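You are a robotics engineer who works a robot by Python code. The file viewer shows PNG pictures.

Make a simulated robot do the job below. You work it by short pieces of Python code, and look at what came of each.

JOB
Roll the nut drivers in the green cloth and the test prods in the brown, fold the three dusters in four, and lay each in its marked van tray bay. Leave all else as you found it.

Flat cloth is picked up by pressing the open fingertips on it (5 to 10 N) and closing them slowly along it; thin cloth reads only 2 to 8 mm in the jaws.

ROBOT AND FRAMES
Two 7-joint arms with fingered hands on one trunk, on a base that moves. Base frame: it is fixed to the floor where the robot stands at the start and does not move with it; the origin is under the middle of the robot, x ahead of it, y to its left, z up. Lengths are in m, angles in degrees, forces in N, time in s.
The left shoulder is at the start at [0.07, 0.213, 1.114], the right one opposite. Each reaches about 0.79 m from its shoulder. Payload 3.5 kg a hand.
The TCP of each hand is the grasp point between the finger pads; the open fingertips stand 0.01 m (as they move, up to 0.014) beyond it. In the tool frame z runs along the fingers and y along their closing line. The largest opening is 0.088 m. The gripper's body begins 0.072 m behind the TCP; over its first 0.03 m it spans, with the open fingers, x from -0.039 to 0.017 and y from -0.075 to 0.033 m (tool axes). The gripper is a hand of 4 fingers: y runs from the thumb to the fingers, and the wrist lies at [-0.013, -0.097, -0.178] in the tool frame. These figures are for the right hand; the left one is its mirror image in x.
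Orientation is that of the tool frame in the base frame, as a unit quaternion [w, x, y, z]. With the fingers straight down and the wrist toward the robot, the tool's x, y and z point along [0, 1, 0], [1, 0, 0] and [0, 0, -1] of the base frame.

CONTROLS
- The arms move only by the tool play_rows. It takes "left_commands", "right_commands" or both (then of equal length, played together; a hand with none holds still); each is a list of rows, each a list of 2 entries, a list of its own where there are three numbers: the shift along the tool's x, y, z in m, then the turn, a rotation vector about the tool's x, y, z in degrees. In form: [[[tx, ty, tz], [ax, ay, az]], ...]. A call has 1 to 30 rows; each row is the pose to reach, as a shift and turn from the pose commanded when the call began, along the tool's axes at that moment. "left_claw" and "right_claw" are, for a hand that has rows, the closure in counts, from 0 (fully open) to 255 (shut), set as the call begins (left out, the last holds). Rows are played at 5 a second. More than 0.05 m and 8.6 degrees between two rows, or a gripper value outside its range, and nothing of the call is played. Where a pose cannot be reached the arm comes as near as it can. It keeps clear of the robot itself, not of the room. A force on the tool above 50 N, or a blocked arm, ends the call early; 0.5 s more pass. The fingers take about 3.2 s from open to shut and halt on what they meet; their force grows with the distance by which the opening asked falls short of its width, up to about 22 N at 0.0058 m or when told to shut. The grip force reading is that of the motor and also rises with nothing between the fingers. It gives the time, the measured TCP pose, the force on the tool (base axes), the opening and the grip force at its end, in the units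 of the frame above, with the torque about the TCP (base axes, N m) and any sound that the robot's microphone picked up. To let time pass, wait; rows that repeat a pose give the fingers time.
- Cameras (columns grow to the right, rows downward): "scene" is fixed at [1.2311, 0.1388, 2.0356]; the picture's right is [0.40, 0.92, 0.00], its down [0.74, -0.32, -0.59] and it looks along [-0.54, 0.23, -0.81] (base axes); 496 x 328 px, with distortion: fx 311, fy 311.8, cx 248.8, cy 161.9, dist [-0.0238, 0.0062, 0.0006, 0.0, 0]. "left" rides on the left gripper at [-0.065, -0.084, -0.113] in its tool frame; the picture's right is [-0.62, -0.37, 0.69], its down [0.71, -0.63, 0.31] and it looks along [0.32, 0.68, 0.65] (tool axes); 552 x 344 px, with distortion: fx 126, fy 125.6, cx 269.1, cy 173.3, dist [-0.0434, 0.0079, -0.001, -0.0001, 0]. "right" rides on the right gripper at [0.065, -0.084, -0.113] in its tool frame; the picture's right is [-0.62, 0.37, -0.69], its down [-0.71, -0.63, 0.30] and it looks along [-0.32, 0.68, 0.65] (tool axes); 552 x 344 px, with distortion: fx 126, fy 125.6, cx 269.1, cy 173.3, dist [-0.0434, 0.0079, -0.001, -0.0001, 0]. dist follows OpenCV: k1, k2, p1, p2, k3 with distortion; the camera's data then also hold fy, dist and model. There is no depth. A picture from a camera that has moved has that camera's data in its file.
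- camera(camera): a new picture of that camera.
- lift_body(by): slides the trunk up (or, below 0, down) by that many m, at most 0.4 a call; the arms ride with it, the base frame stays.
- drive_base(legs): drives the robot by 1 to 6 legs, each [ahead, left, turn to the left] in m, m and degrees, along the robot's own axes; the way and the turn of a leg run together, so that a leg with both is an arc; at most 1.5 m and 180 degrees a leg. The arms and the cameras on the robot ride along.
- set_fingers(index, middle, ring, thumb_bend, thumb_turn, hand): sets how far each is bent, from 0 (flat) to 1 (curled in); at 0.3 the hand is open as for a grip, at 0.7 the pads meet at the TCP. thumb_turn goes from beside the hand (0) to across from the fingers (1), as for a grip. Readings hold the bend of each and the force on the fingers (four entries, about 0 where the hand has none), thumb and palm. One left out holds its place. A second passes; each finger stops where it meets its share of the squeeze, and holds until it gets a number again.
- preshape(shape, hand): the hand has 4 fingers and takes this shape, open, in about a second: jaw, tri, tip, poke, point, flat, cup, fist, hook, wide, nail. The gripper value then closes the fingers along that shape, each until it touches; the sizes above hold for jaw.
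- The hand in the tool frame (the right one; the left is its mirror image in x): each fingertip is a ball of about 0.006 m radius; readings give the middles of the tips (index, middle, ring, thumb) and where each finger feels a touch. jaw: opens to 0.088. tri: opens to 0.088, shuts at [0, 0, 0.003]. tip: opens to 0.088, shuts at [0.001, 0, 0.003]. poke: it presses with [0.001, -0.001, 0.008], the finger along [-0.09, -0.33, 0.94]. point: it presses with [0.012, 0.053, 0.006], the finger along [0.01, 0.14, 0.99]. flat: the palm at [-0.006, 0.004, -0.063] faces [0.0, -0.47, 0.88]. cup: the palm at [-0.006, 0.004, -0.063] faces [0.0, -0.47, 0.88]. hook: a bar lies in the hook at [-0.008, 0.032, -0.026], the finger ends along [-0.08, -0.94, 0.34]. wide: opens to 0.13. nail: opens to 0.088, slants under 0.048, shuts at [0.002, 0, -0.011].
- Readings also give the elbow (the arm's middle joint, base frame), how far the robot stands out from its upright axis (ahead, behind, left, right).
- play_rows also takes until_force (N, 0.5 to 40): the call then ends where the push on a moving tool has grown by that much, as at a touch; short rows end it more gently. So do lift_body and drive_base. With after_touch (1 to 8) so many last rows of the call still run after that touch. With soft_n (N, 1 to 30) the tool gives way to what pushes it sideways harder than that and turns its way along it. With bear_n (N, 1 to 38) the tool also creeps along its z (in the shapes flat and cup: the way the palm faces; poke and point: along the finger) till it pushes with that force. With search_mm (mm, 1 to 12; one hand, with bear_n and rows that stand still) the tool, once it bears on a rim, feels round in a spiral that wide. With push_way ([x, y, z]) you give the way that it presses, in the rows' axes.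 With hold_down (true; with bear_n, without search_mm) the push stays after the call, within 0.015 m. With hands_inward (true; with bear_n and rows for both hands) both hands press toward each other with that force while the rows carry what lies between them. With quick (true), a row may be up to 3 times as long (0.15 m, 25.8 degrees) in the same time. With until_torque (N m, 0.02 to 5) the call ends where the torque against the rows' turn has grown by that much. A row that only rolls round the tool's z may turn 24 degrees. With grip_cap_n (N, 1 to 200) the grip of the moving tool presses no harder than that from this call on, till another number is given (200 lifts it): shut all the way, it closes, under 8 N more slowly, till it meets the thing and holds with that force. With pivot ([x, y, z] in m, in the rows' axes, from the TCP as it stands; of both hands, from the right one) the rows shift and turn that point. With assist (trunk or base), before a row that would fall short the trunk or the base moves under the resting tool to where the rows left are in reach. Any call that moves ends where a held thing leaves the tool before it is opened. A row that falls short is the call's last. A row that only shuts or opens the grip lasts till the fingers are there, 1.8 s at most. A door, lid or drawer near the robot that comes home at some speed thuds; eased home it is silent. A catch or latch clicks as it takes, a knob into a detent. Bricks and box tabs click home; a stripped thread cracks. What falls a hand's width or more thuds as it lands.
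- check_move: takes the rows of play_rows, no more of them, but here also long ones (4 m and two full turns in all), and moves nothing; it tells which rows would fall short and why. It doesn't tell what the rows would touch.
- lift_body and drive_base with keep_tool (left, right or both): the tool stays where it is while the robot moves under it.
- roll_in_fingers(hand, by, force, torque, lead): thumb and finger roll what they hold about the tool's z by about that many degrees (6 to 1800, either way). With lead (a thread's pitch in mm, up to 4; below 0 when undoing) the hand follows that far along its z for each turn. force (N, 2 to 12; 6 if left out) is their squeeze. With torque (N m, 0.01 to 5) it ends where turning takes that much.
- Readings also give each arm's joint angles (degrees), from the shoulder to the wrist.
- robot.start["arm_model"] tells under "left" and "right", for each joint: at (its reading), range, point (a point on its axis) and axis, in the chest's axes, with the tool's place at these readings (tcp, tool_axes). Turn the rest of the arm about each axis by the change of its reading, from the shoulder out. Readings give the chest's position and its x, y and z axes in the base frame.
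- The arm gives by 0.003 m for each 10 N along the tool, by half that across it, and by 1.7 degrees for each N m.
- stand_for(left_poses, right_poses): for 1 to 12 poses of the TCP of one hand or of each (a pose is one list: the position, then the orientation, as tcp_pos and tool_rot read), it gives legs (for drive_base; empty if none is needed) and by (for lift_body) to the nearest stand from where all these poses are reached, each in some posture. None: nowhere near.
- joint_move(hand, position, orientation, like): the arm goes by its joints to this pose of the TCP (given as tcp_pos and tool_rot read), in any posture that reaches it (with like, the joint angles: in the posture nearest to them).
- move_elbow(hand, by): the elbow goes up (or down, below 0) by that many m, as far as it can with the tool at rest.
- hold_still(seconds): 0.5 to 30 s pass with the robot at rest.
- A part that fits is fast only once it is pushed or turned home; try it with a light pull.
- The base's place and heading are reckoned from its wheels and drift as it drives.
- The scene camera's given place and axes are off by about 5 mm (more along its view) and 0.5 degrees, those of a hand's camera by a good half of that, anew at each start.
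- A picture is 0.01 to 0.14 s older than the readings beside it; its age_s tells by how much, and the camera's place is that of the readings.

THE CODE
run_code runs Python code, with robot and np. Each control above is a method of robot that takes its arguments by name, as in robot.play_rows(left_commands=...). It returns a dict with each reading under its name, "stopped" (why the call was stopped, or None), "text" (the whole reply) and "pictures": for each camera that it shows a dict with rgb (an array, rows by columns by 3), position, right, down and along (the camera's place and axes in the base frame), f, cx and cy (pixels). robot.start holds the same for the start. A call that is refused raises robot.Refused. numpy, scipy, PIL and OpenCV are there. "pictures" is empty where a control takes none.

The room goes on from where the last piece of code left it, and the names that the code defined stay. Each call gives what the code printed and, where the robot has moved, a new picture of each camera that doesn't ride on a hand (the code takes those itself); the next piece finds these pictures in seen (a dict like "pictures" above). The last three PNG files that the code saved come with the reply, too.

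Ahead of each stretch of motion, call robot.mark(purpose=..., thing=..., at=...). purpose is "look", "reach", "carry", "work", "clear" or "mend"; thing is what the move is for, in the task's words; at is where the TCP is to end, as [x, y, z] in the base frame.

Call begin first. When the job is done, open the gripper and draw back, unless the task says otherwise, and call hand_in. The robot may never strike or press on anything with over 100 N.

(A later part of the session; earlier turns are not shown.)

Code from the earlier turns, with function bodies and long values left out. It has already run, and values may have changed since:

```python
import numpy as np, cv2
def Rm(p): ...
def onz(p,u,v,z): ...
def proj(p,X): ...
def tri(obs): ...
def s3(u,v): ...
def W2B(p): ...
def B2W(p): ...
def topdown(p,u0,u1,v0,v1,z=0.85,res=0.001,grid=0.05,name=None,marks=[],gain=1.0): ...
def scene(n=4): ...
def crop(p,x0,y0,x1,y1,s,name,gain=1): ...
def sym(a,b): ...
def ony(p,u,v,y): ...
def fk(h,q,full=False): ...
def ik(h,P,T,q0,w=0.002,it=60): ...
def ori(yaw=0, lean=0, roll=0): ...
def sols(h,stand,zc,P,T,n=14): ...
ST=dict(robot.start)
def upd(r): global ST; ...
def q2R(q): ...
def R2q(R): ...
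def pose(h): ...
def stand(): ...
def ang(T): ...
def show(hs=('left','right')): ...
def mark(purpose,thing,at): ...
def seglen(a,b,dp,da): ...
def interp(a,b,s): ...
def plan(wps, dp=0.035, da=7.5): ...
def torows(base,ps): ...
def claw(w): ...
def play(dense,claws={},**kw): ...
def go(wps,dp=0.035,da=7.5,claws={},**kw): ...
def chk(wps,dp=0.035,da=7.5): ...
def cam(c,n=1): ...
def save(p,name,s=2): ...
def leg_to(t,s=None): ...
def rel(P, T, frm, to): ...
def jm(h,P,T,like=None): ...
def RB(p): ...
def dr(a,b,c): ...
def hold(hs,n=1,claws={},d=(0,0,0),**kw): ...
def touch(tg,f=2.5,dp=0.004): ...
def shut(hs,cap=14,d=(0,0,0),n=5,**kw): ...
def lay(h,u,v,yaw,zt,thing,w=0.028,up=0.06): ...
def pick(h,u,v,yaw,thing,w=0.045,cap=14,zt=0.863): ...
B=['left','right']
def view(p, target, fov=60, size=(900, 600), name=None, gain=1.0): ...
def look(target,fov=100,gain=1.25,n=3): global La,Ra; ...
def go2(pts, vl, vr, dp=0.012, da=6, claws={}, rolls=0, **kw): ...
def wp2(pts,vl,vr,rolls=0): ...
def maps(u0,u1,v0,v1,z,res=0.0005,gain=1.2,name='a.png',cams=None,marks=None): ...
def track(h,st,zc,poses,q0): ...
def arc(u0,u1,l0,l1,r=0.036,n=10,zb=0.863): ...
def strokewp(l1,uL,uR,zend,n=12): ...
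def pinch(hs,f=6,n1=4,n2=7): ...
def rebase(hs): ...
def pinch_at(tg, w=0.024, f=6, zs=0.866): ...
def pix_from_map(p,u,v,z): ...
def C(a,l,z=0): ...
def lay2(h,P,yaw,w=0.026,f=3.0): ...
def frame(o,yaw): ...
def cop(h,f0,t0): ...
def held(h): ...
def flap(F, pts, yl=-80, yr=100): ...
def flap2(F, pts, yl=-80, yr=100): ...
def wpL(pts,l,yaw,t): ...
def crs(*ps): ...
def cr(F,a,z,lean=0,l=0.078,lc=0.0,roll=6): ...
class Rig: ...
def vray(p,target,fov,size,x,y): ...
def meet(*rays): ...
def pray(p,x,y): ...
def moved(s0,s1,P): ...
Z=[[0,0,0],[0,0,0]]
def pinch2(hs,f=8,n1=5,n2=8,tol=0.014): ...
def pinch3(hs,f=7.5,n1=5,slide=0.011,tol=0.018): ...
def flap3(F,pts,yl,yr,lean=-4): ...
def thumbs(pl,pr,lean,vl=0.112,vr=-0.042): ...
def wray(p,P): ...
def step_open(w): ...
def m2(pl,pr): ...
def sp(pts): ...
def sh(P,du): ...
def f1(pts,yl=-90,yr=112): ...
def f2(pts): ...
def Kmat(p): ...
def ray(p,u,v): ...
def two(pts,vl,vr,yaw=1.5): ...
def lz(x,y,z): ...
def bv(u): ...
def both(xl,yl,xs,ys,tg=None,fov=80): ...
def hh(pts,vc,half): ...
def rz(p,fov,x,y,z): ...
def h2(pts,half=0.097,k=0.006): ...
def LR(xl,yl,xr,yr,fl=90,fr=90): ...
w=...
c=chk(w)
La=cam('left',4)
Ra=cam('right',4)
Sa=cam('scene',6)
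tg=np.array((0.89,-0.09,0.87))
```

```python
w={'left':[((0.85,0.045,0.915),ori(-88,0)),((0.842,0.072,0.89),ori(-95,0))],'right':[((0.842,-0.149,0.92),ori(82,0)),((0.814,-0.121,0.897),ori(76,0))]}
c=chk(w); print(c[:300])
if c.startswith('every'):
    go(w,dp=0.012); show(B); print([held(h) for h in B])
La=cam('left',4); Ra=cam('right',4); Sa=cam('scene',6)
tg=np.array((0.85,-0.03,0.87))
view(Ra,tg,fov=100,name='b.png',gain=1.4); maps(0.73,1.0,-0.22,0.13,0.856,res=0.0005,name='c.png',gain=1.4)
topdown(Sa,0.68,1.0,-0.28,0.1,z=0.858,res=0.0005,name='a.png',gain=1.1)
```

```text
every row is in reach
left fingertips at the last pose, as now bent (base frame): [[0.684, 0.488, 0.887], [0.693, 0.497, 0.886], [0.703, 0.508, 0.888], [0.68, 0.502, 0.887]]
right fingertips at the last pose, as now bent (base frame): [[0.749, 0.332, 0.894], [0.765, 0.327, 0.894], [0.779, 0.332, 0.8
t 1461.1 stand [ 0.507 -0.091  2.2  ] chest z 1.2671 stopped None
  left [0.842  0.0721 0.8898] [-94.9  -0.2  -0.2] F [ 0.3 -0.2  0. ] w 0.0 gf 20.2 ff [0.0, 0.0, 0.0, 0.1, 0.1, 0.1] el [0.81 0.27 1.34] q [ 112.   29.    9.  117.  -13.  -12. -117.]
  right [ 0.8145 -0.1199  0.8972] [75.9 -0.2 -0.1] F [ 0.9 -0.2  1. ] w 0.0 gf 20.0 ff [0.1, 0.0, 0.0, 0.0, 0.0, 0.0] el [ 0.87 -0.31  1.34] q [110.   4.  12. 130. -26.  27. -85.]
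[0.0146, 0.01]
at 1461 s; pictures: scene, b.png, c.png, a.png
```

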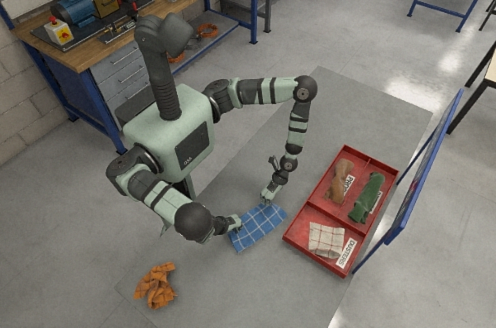

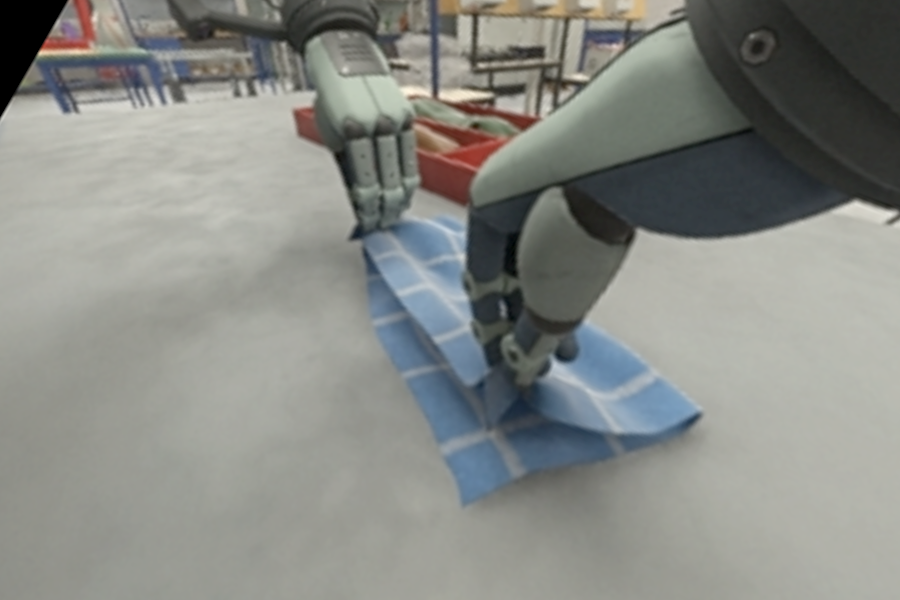

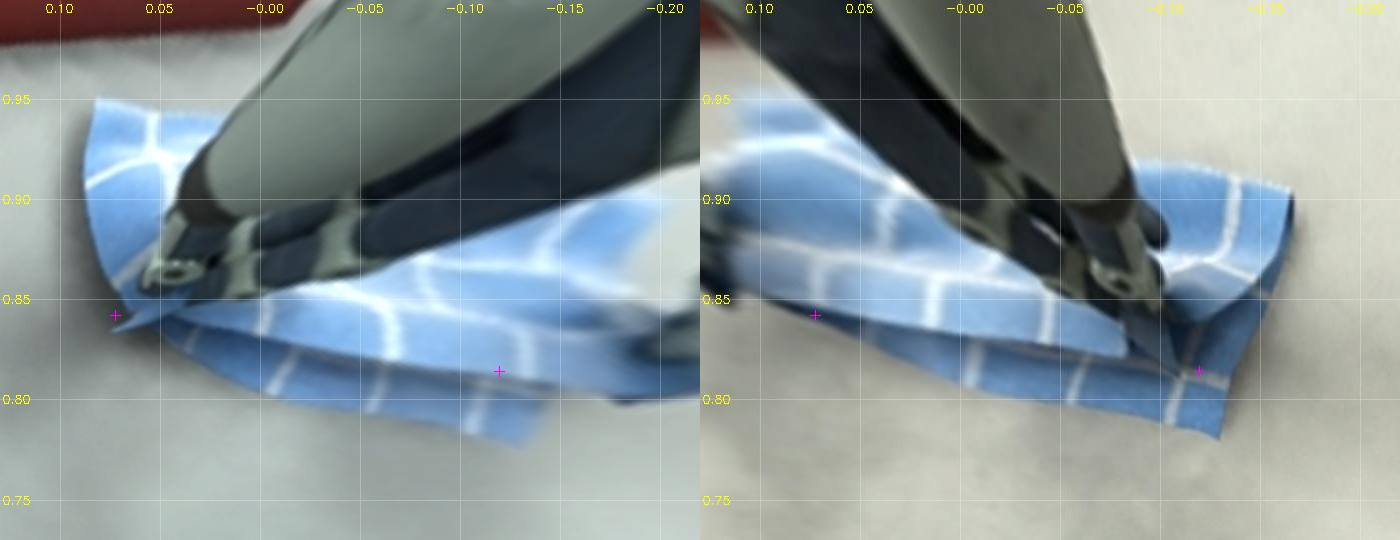

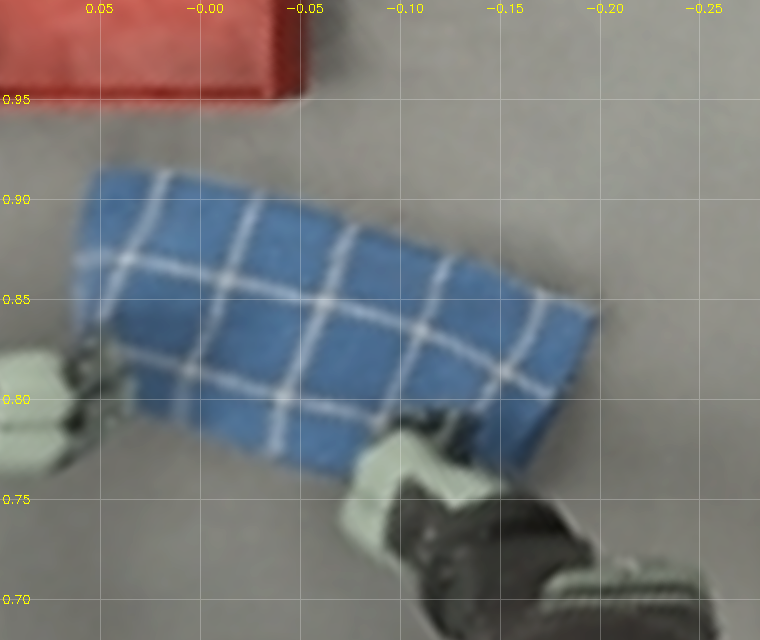

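```python
w={'left':[((0.842,0.08,0.871),ori(-98,0))],'right':[((0.802,-0.11,0.874),ori(76,0))]}
c=chk(w); print(c[:100])
if c.startswith('every'):
    go(w,dp=0.009); show(B)
    mark('clear','blue duster',(0.83,-0.015,0.93))
    hold(B,5,claws={h:claw(0.04) for h in B})
    w={'left':[((0.842,0.082,0.90),ori(-98,0)),((0.86,0.05,0.93),ori(-100,0))],'right':[((0.802,-0.112,0.90),ori(76,0)),((0.83,-0.19,0.95),ori(65,0))]}
    c=chk(w); print(c[:100])
    if c.startswith('every'): go(w,dp=0.018); show(B)
La=cam('left',6); Ra=cam('right',6); Sa=cam('scene',6)
maps(0.73,1.0,-0.22,0.13,0.859,res=0.0005,name='c.png',gain=1.2)
topdown(Sa,0.68,1.0,-0.28,0.1,z=0.858,res=0.0005,name='a.png',gain=1.1)
view(Ra,(0.85,-0.03,0.86),fov=70,name='b.png',gain=1.2)
```

```text
every row is in reach
left fingertips at the last pose, as now bent (base frame): [[0.679, 0.495, 0.
t 1462.4 stand [ 0.507 -0.091  2.2  ] chest z 1.2671 stopped None
  left [0.8416 0.0795 0.8705] [-97.9   0.   -0.1] F [ 0.3 -0.2  0.6] w 0.0 gf 19.5 ff [0.0, 0.0, 0.0, 0.1, 0.0, 0.0] el [0.82 0.27 1.33] q [ 109.   28.    9.  113.  -14.  -14. -120.]
  right [ 0.8022 -0.1102  0.8737] [75.8  0.3  0.4] F [ 1.1 -0.2  1. ] w 0.0 gf 19.4 ff [0.0, 0.0, 0.0, 0.0, 0.0, 0.0] el [ 0.87 -0.29  1.32] q [105.   2.  13. 127. -26.  30. -85.]
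every row is in reach
left fingertips at the last pose, as now bent (base frame): [[0.713, 0.464, 0.
t 1466.6 stand [ 0.507 -0.091  2.2  ] chest z 1.2664 stopped None
  left [0.8597 0.0497 0.9305] [-100.     0.1    0. ] F [0.6 0.4 0.1] w 0.0406 gf 0.1 ff [0.0, 0.0, 0.0, 0.0, 0.0, 0.0] el [0.81 0.25 1.37] q [ 119.   25.   13.  117.  -10.  -18. -113.]
  right [ 0.8294 -0.1908  0.9499] [65.  -0.1 -0.2] F [ 0.9 -0.7  1. ] w 0.0389 gf 0.1 ff [0.0, 0.0, 0.0, 0.0, 0.0, 0.1] el [ 0.84 -0.38  1.4 ] q [124.  16.   1. 140. -29.  24. -88.]
at 1467 s; pictures: scene, c.png, a.png, b.png
```

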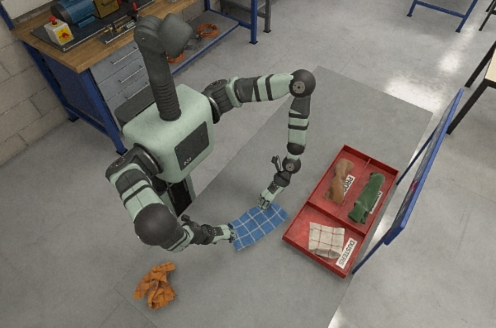

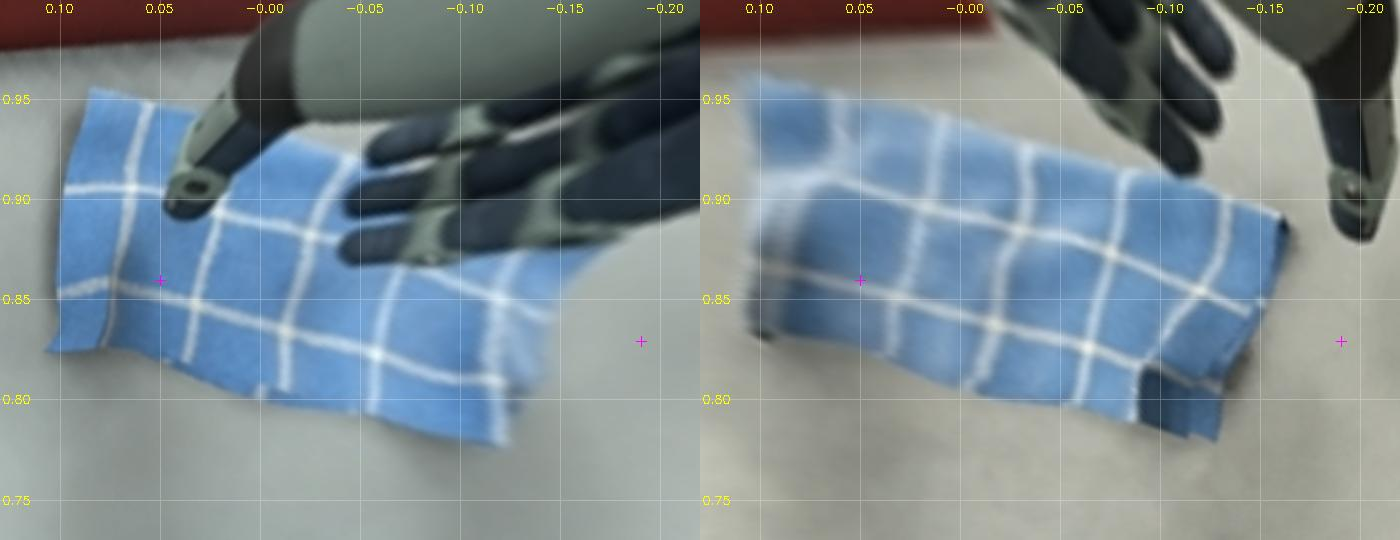

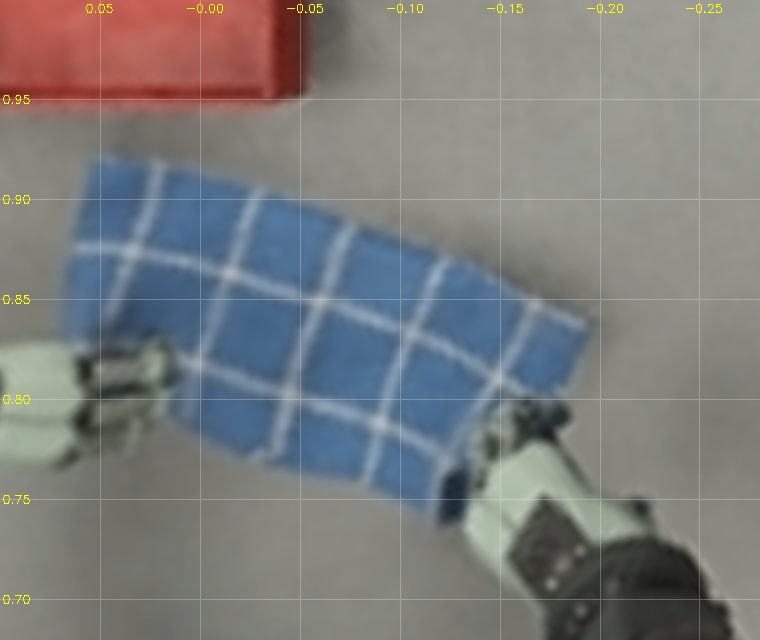

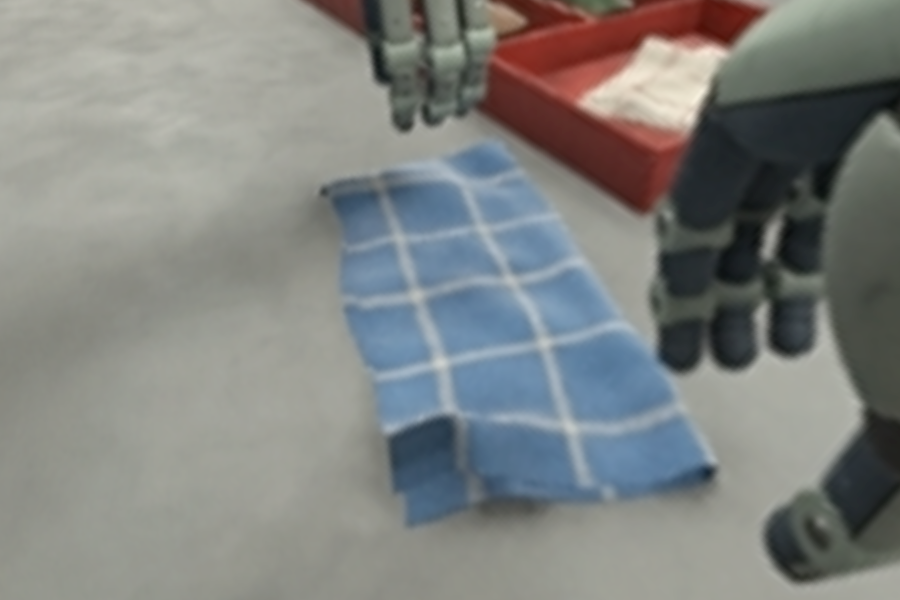

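```python
mark('reach','blue duster',(0.872,-0.021,0.866))
w={'left':[((0.872,-0.021,0.91),ori(-104,0.2))],'right':[((0.85,-0.27,0.95),ori(60,0))]}
c=chk({'left':w['left']+[((0.872,-0.021,0.865),ori(-104,0.2))],'right':w['right']*2}); print(c[:200])
if c.startswith('every'): go(w,dp=0.02,claws={'left':claw(0.056)}); show(B)
La=cam('left',6); Ra=cam('right',4)
maps(0.73,1.0,-0.22,0.13,0.859,res=0.0005,name='c.png',gain=1.2); print(ST['left_fingertips'])
```

```text
every row is in reach
left fingertips at the last pose, as now bent (base frame): [[0.758, 0.409, 0.862], [0.772, 0.413, 0.862], [0.785, 0.417, 0.865], [0.748, 0.461, 0.863]]
right fingertips at the l
t 1468.2 stand [ 0.507 -0.091  2.2  ] chest z 1.2664 stopped None
  left [ 0.8716 -0.0207  0.9101] [-104.3    0.2    0. ] F [0.3 0.4 0. ] w 0.0525 gf 0.1 ff [0.0, 0.0, 0.0, 0.0, 0.0, 0.1] el [0.84 0.2  1.35] q [ 112.   14.   21.  110.  -10.  -16. -107.]
  right [ 0.8502 -0.2696  0.95  ] [60.2 -0.1 -0. ] F [ 0.5 -0.7  0.7] w 0.0389 gf 0.2 ff [0.0, 0.0, 0.1, 0.0, 0.1, 0.0] el [ 0.81 -0.44  1.4 ] q [128.  28. -12. 136. -31.  12. -95.]
[[-0.0056, 0.0326, 0.0027], [0.0101, 0.0343, 0.0026], [0.0231, 0.0346, 0.0003], [-0.0008, -0.0334, 0.0014]]
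at 1468 s; pictures: scene, c.png
```

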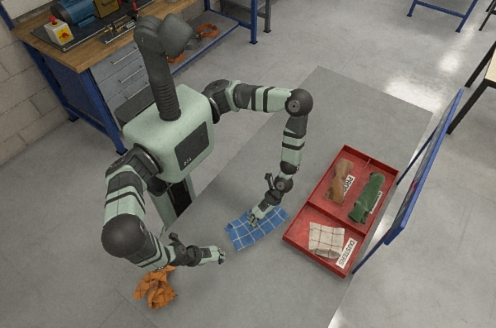

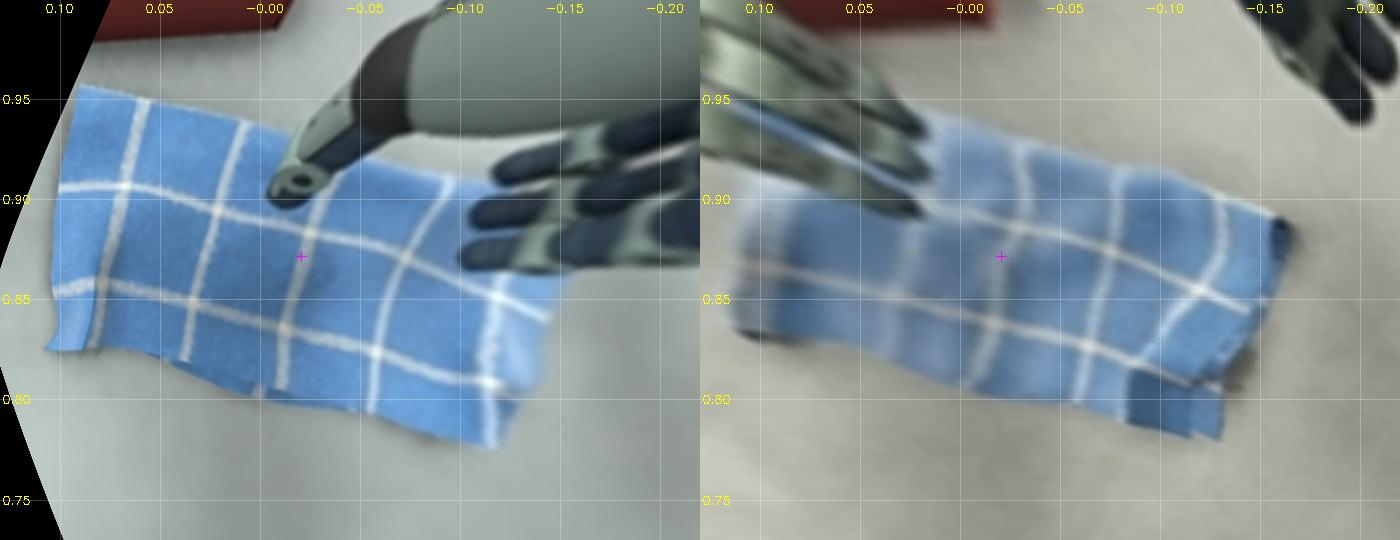

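```python
go({'left':[((0.873,-0.017,0.882),ori(-104,0.2)),((0.873,-0.017,0.8655),ori(-104,0.2))]},dp=0.016); show(['left'])
def pinch4(hs,f=9,n=11,tol=0.018):
    z0={h:(np.array(ST[h+'_ft_force']),np.array(ST[h+'_ft_torque'])) for h in hs}
    upd(robot.play_rows(bear_n=f,**{h+'_commands':[Z]*5 for h in hs}))
    c={h:cop(h,*z0[h]) for h in hs}; print('cop',c)
    if not all(abs(c[h][1][1])<tol and c[h][0][2]<-5.5 for h in hs):
        a={h:(0 if abs(c[h][1][1])<tol else (0.7 if c[h][1][1]<0 else -0.7)) for h in hs}
        upd(robot.play_rows(bear_n=f,**{h+'_commands':[[[0,0,0],[a[h],0,0]]]*3 for h in hs}))
        print('cop',{h:cop(h,*z0[h]) for h in hs})
    upd(robot.play_rows(bear_n=f,grip_cap_n=20,**{h+'_commands':[Z]*n for h in hs},**{h+'_claw':255 for h in hs}))
    g={h:held(h) for h in hs}; print('gap',g); return g
g=pinch4(['left']); show(['left'])
La=cam('left',4); Ra=cam('right',4)
maps(0.73,1.0,-0.22,0.13,0.859,res=0.0005,name='c.png',gain=1.2)
if g['left']>0.008:
    mark('work','blue duster',(0.873,-0.017,1.0))
    go({'left':[((0.873,-0.017,0.895),ori(-104,0))]},dp=0.01); show(['left']); print(held('left'))
La=cam('left',4); Ra=cam('right',4)
view(La,(0.84,-0.012,0.875),fov=60,name='a.png',gain=1.4); view(Ra,(0.85,-0.02,0.875),fov=45,name='b.png',gain=1.4)
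```

```text
t 1469.6 stand [ 0.507 -0.091  2.2  ] chest z 1.2664 stopped None
  left [ 0.8733 -0.0175  0.8653] [-104.4    0.2    0. ] F [0.3 0.3 0.1] w 0.0525 gf 0.0 ff [0.0, 0.0, 0.0, 0.1, 0.0, 0.0] el [0.85 0.19 1.31] q [ 104.   13.   20.  104.  -12.  -15. -110.]
cop {'left': (array([ -0.2,  -0.9, -10.8]), array([ 0.0012, -0.0057]))}
gap {'left': 0.0124}
t 1474.0 stand [ 0.507 -0.091  2.2  ] chest z 1.2664 stopped None
  left [ 0.8735 -0.0191  0.8612] [-1.039e+02 -1.000e-01  2.000e-01] F [ 0.4 -0.1  9.8] w 0.0059 gf 20.0 ff [0.0, 0.0, 0.0, 0.1, 0.0, 0.0] el [0.85 0.19 1.3 ] q [ 103.   13.   20.  103.  -12.  -15. -110.]
t 1476.0 stand [ 0.507 -0.091  2.2  ] chest z 1.2664 stopped None
  left [ 0.8725 -0.0151  0.8908] [-1.038e+02  1.000e-01  0.000e+00] F [ 0.3  0.3 -0.2] w 0.0023 gf 19.8 ff [0.0, 0.0, 0.0, 0.0, 0.0, 0.0] el [0.85 0.2  1.33] q [ 109.   14.   20.  108.  -12.  -15. -108.]
0.0105
at 1477 s; pictures: scene, c.png, a.png, b.png
```

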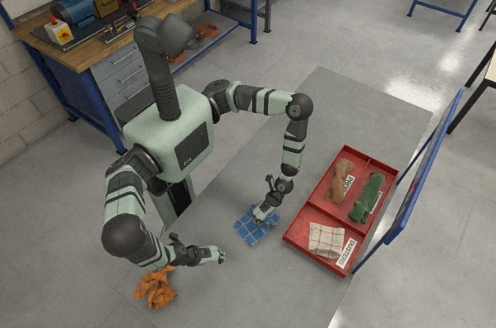

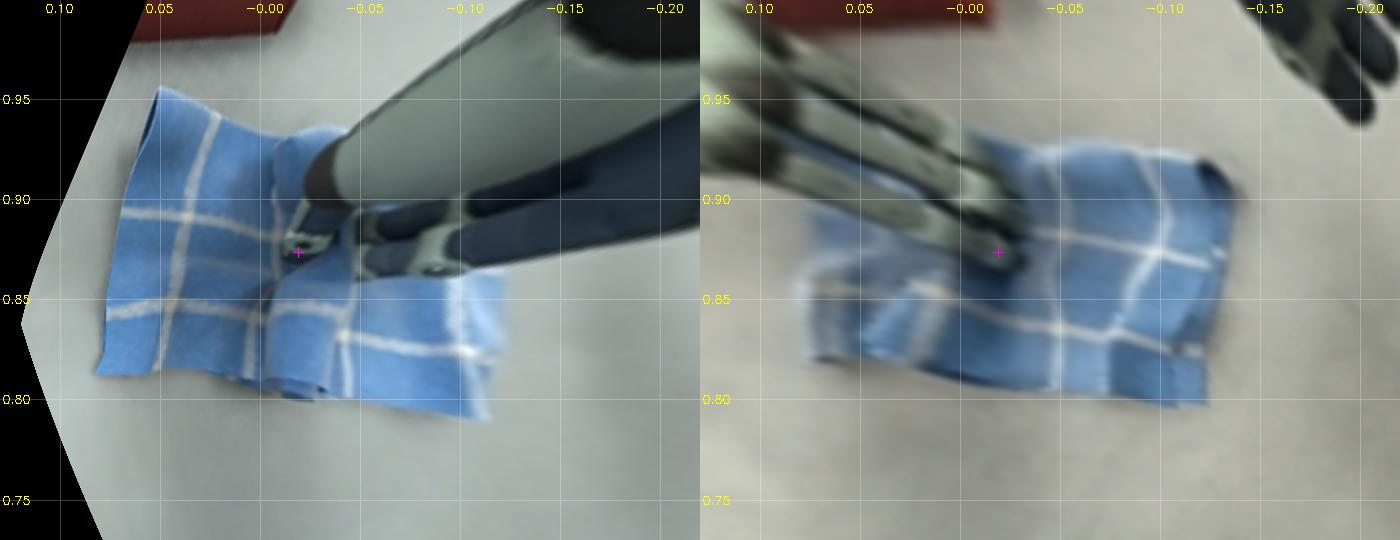

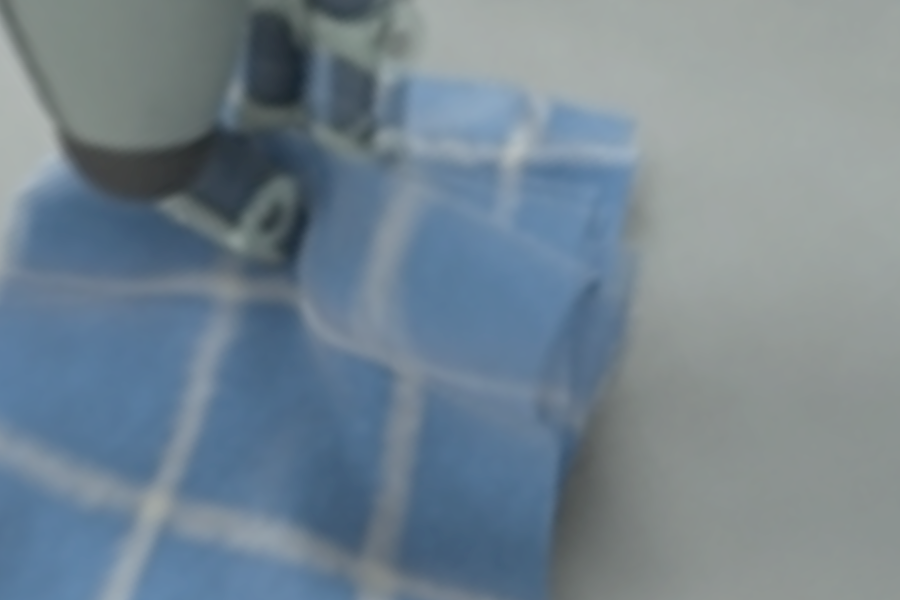

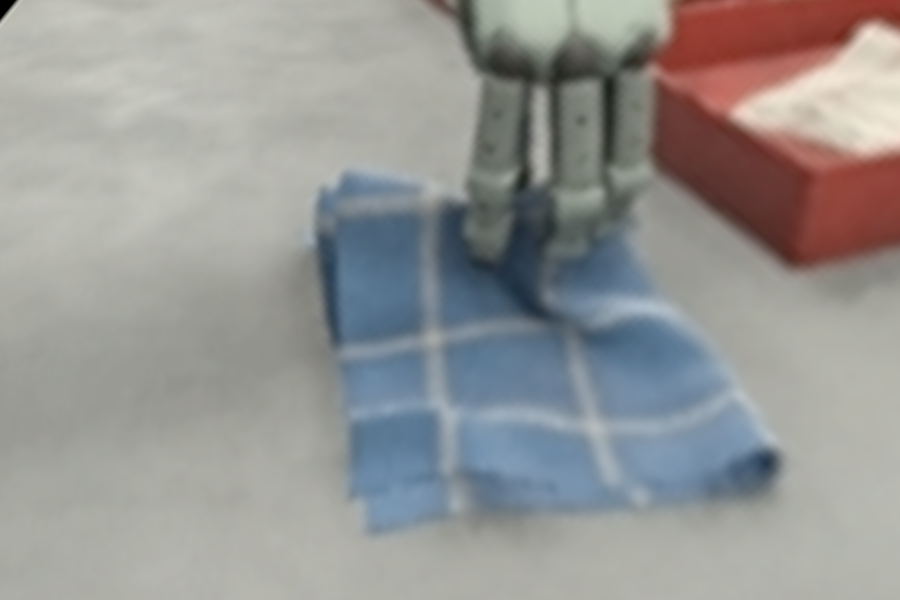

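```python
go({'left':[((0.873,-0.017,0.93),ori(-103,0))]},dp=0.011); show(['left']); print(held('left'))
La=cam('left',4); Ra=cam('right',4)
view(La,(0.84,-0.012,0.89),fov=70,name='a.png',gain=1.4); view(Ra,(0.85,-0.02,0.89),fov=45,name='b.png',gain=1.4)
```

```text
t 1478.4 stand [ 0.507 -0.091  2.2  ] chest z 1.2664 stopped None
  left [ 0.8729 -0.0163  0.9301] [-103.4    0.2    0. ] F [ 0.4  0.3 -0.2] w 0.0 gf 20.5 ff [0.0, 0.0, 0.0, 0.0, 0.1, 0.0] el [0.83 0.2  1.37] q [ 116.   15.   20.  112.  -11.  -17. -105.]
0.0093
at 1478 s; pictures: scene, a.png, b.png
```

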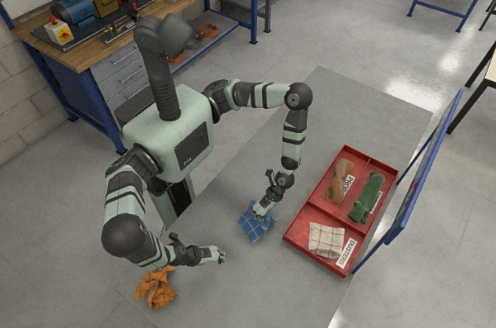

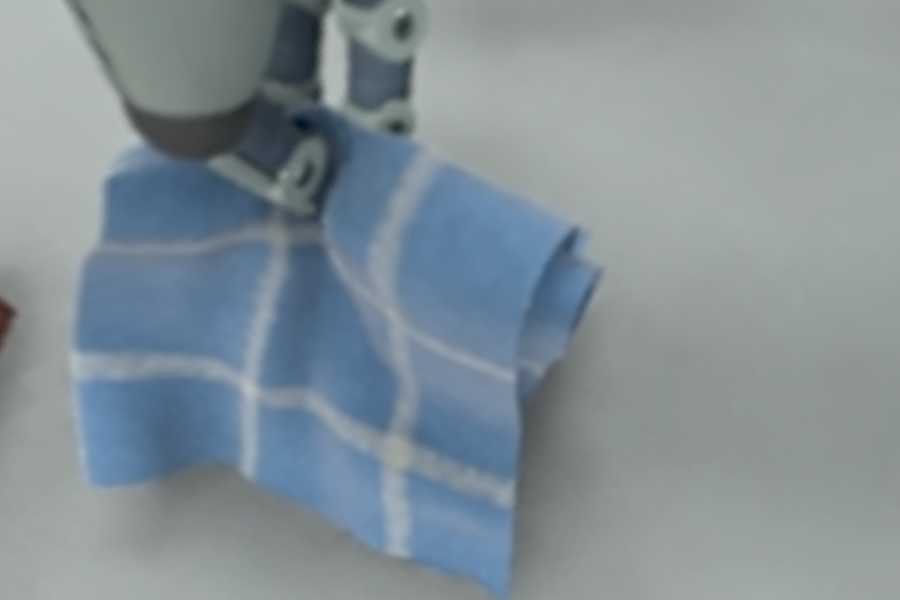

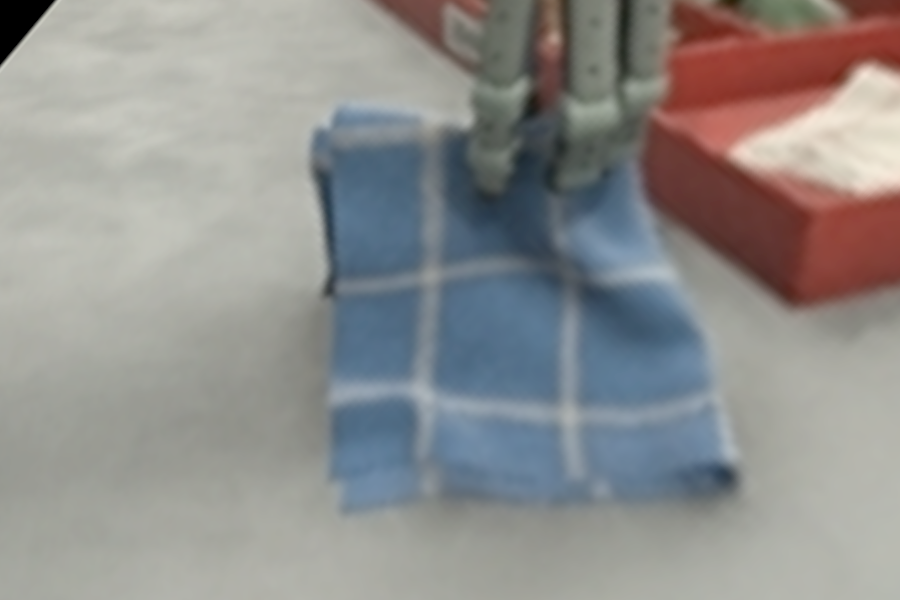

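```python
mark('carry','blue duster',(1.025,0.09,1.02))
w={'left':[((0.875,-0.015,0.99),ori(-100,0)),((0.90,0.01,1.03),ori(-72,0)),((0.96,0.06,1.035),ori(-30,2)),((1.025,0.09,1.022),ori(4,6))]}
c=chk(w); print(c[:200])
if c.startswith('every'): go(w,dp=0.014,da=5); show(['left']); print(held('left'))
La=cam('left',4); Ra=cam('right',4); Sa=cam('scene',6)
tg=pose('left')[0]-[0,0,0.06]
view(La,tg,fov=80,name='a.png',gain=1.3); view(Ra,tg,fov=40,name='b.png',gain=1.3); crop(Sa,275,170,355,260,9,'c.png',1.1)
```

```text
every row is in reach
left fingertips at the last pose, as now bent (base frame): [[0.841, 0.603, 1.017], [0.827, 0.619, 1.018], [0.815, 0.627, 1.021], [0.828, 0.606, 1.021]]
t 1484.3 stand [ 0.507 -0.091  2.2  ] chest z 1.2679 stopped None
  left [1.0259 0.0895 1.021 ] [4.2 6.4 0.1] F [ 0.1  0.2 -0.3] w 0.0 gf 19.9 ff [0.1, 0.0, 0.0, 0.0, 0.0, 0.1] el [0.8  0.18 1.44] q [132.  13.  23. 110.  26.   7.  -2.]
0.0082
at 1486 s; pictures: scene, a.png, b.png, c.png
```

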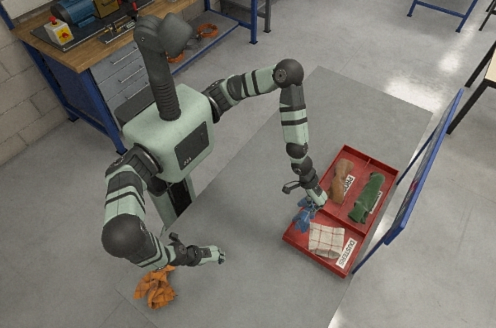

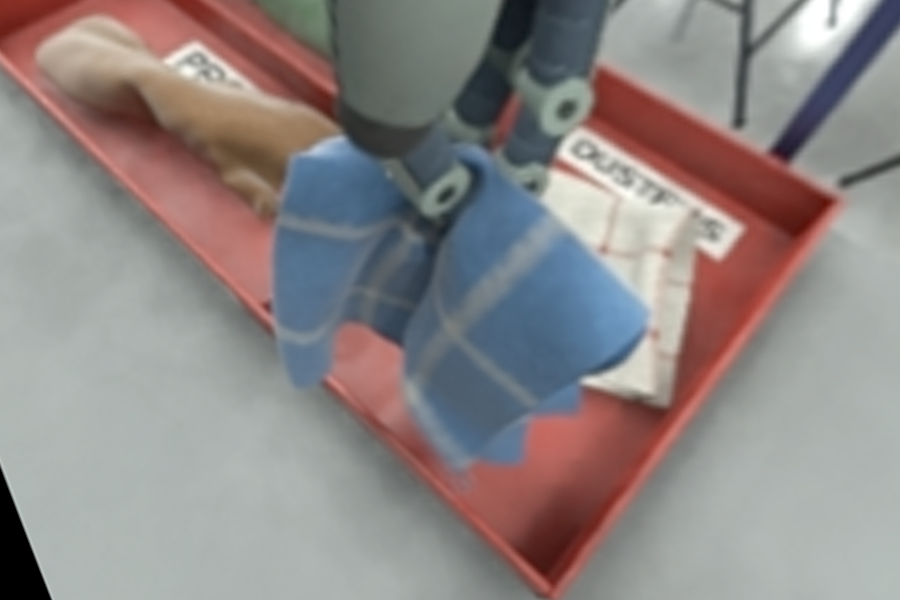

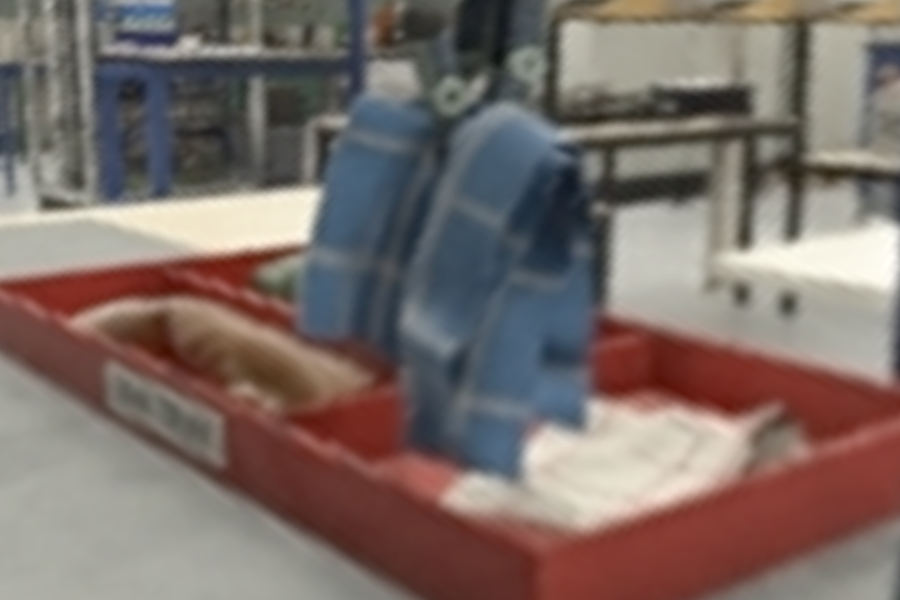

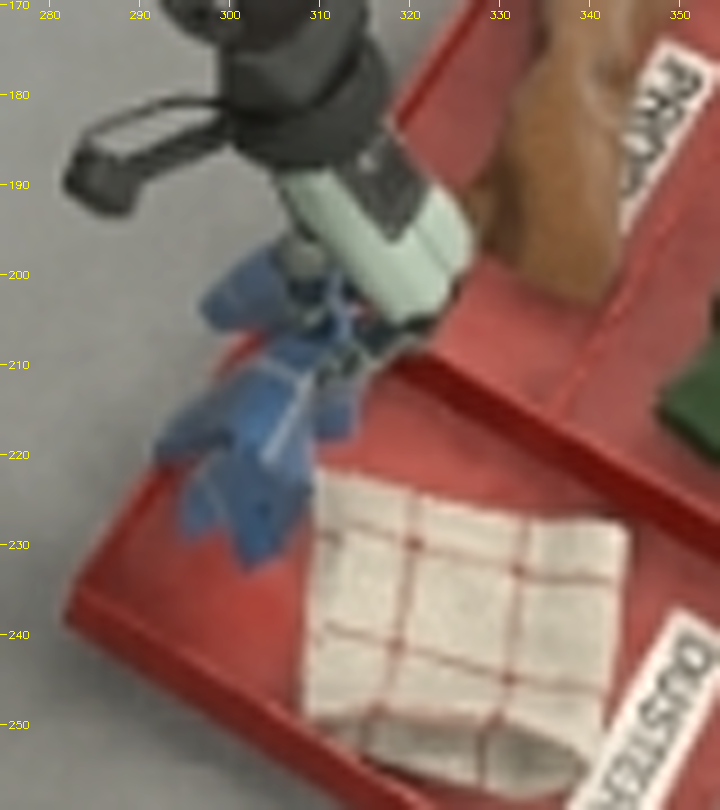

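```python
def LR(xl,yl,xr,yr,fl=80,fr=40): return meet(vray(La,tg,fl,(900,600),xl,yl),vray(Ra,tg,fr,(900,600),xr,yr))
print('left lobe',LR(305,387,305,335)); print('right lobe',LR(455,468,408,325),LR(470,488,412,445)); print('c1',LR(522,460,517,478)); print('c2',LR(578,412,585,427)); print('wing tip',LR(648,322,570,150))
La=cam('left',10); Ra=cam('right',12)
view(Ra,tg,fov=24,size=(800,800),name='b.png',gain=1.5)
```

```text
left lobe (array([0.9659, 0.1025, 0.9524]), [0.0013, 0.0013])
right lobe (array([0.9807, 0.0438, 0.9656]), [0.0032, 0.0032]) (array([0.9833, 0.0411, 0.9221]), [0.0057, 0.0057])
c1 (array([1.0156, 0.0321, 0.9052]), [0.0007, 0.0007])
c2 (array([1.0442, 0.0283, 0.9205]), [0.0011, 0.0011])
wing tip (array([1.0341, 0.027 , 1.0248]), [0.0003, 0.0003])
at 1486 s; pictures: b.png
```

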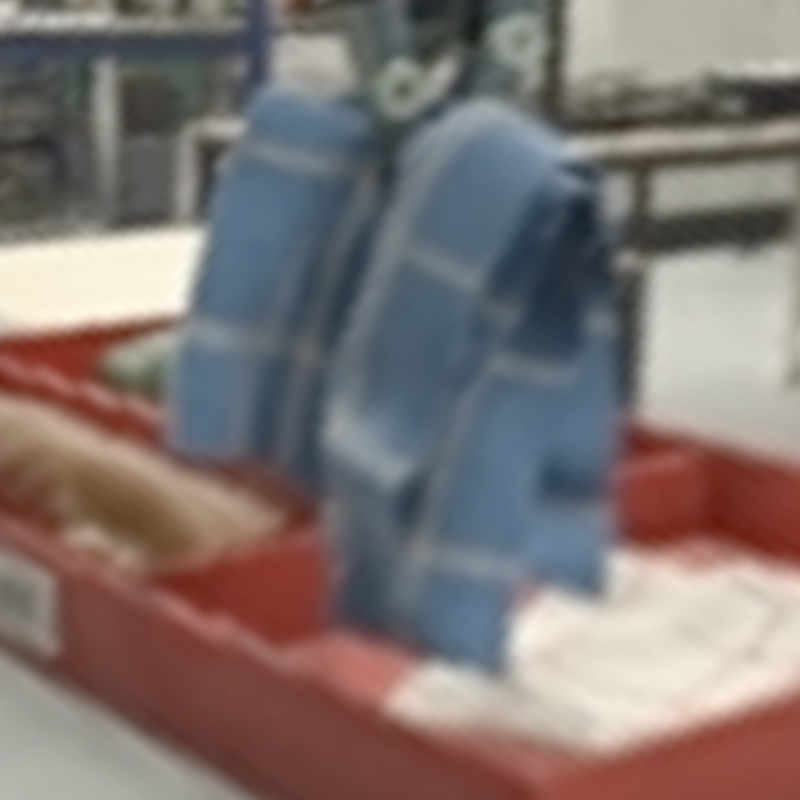

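```python
mark('carry','blue duster',(1.14,0.103,0.888))
pts=[(1.01,0.098,0.995,4,7),(1.012,0.098,0.97,4,8),(1.035,0.099,0.951,4,10),(1.075,0.10,0.927,4,13),(1.11,0.102,0.908,4,15)]
w={'left':[((u,v,z),ori(y,l)) for u,v,z,y,l in pts]}
c=chk(w); print(c[:60])
if c.startswith('every'):
    go(w,dp=0.01,da=4); show(['left']); print(held('left'))
La=cam('left',4); Sa=cam('scene',6); Ra=cam('right',4)
topdown(La,0.96,1.26,-0.02,0.22,z=0.865,res=0.0004,name='a.png',marks=[pose('left')[0]],gain=1.1)
crop(Sa,280,180,360,270,9,'b.png',1.0)
view(Ra,(1.06,0.09,0.89),fov=30,name='c.png',gain=1.3)
```

```text
every row is in reach
left fingertips at the last pose, as n
t 1489.8 stand [ 0.507 -0.091  2.2  ] chest z 1.2662 stopped None
  left [1.1108 0.1013 0.9086] [ 3.8 14.4 -0.1] F [ 0.2 -0.  -0.4] w 0.0 gf 19.7 ff [0.0, 0.1, 0.0, 0.1, 0.1, 0.0] el [0.86 0.16 1.32] q [105.   6.  20.  69.  20. -12. -12.]
0.0082
at 1490 s; pictures: scene, a.png, b.png, c.png
```

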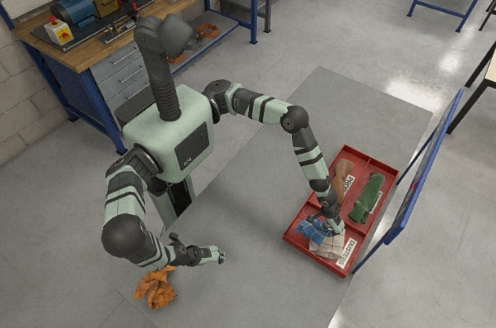

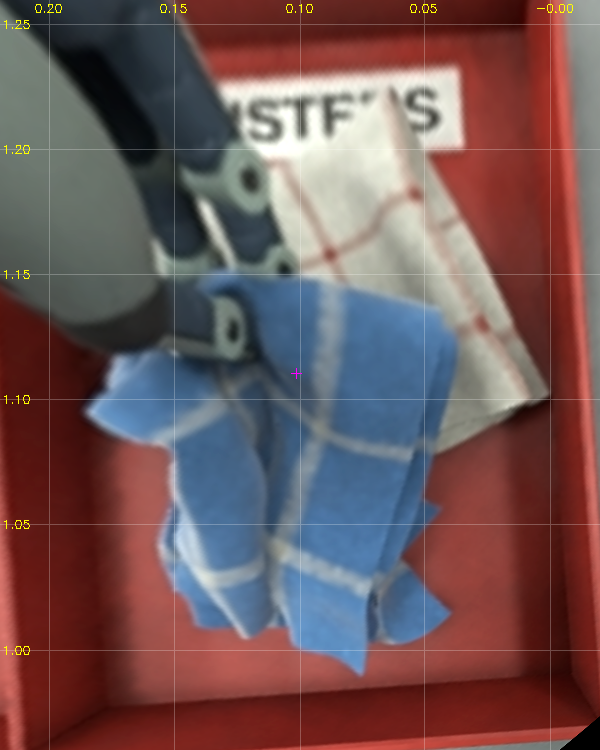

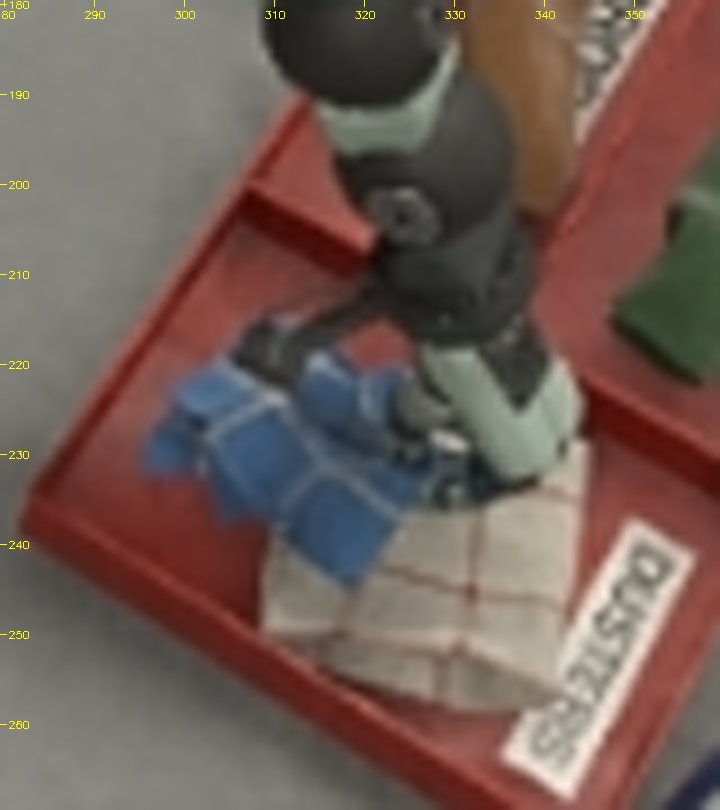

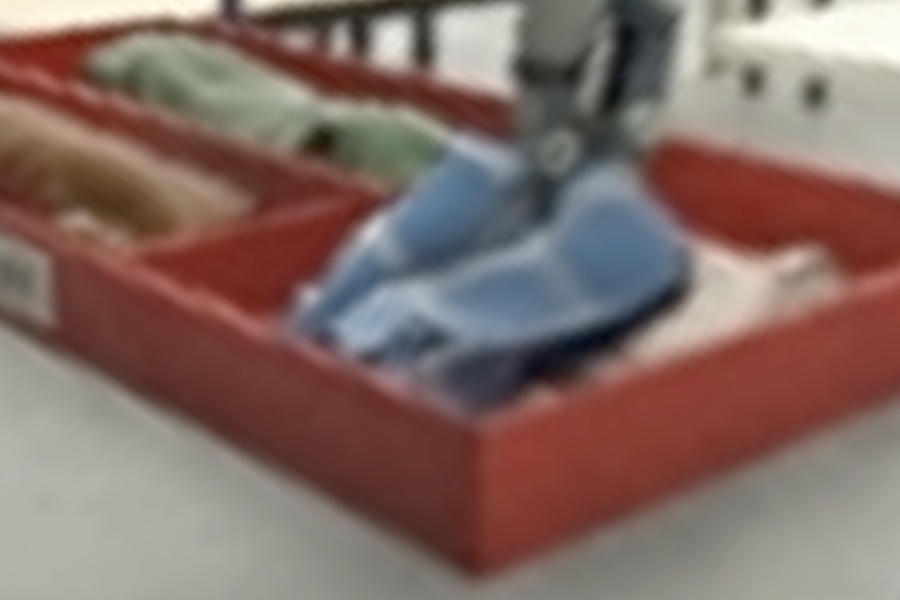

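```python
w={'left':[((1.135,0.102,0.898),ori(4,15)),((1.152,0.102,0.891),ori(4,14))]}
c=chk(w); print(c[:60])
if c.startswith('every'):
    go(w,dp=0.009,da=4); show(['left'])
    La=cam('left',2); topdown(La,0.96,1.26,-0.02,0.22,z=0.865,res=0.0004,name='b.png',marks=[pose('left')[0]],gain=1.1)
    mark('clear','blue duster',(1.13,0.11,0.965))
    hold(['left'],5,claws={'left':claw(0.04)})
    go({'left':[((1.156,0.102,0.92),ori(4,10)),((1.13,0.11,0.965),ori(6,2))]},dp=0.014,da=5); show(['left'])
La=cam('left',6); Sa=cam('scene',6); Ra=cam('right',6)
topdown(La,0.96,1.26,-0.02,0.22,z=0.868,res=0.0004,name='a.png',marks=[pose('left')[0]],gain=1.1)
view(Ra,(1.08,0.09,0.88),fov=28,name='c.png',gain=1.3)
```

```text
every row is in reach
left fingertips at the last pose, as n
t 1491.6 stand [ 0.507 -0.091  2.2  ] chest z 1.2662 stopped None
  left [1.1514 0.1019 0.8903] [ 4.  14.5  0. ] F [ 0.1  0.1 -0.1] w 0.0 gf 20.7 ff [0.0, 0.0, 0.0, 0.1, 0.1, 0.0] el [0.86 0.13 1.26] q [ 94.   2.  19.  47.  19. -22. -14.]
t 1496.0 stand [ 0.507 -0.091  2.2  ] chest z 1.2662 stopped None
  left [1.1295 0.11   0.9653] [6. 2. 0.] F [ 0.4  0.2 -0.4] w 0.0396 gf 0.1 ff [0.0, 0.0, 0.0, 0.1, 0.0, 0.0] el [0.84 0.17 1.36] q [114.   9.  20.  81.  21.   3.  -9.]
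at 1496 s; pictures: scene, b.png, a.png, c.png
```

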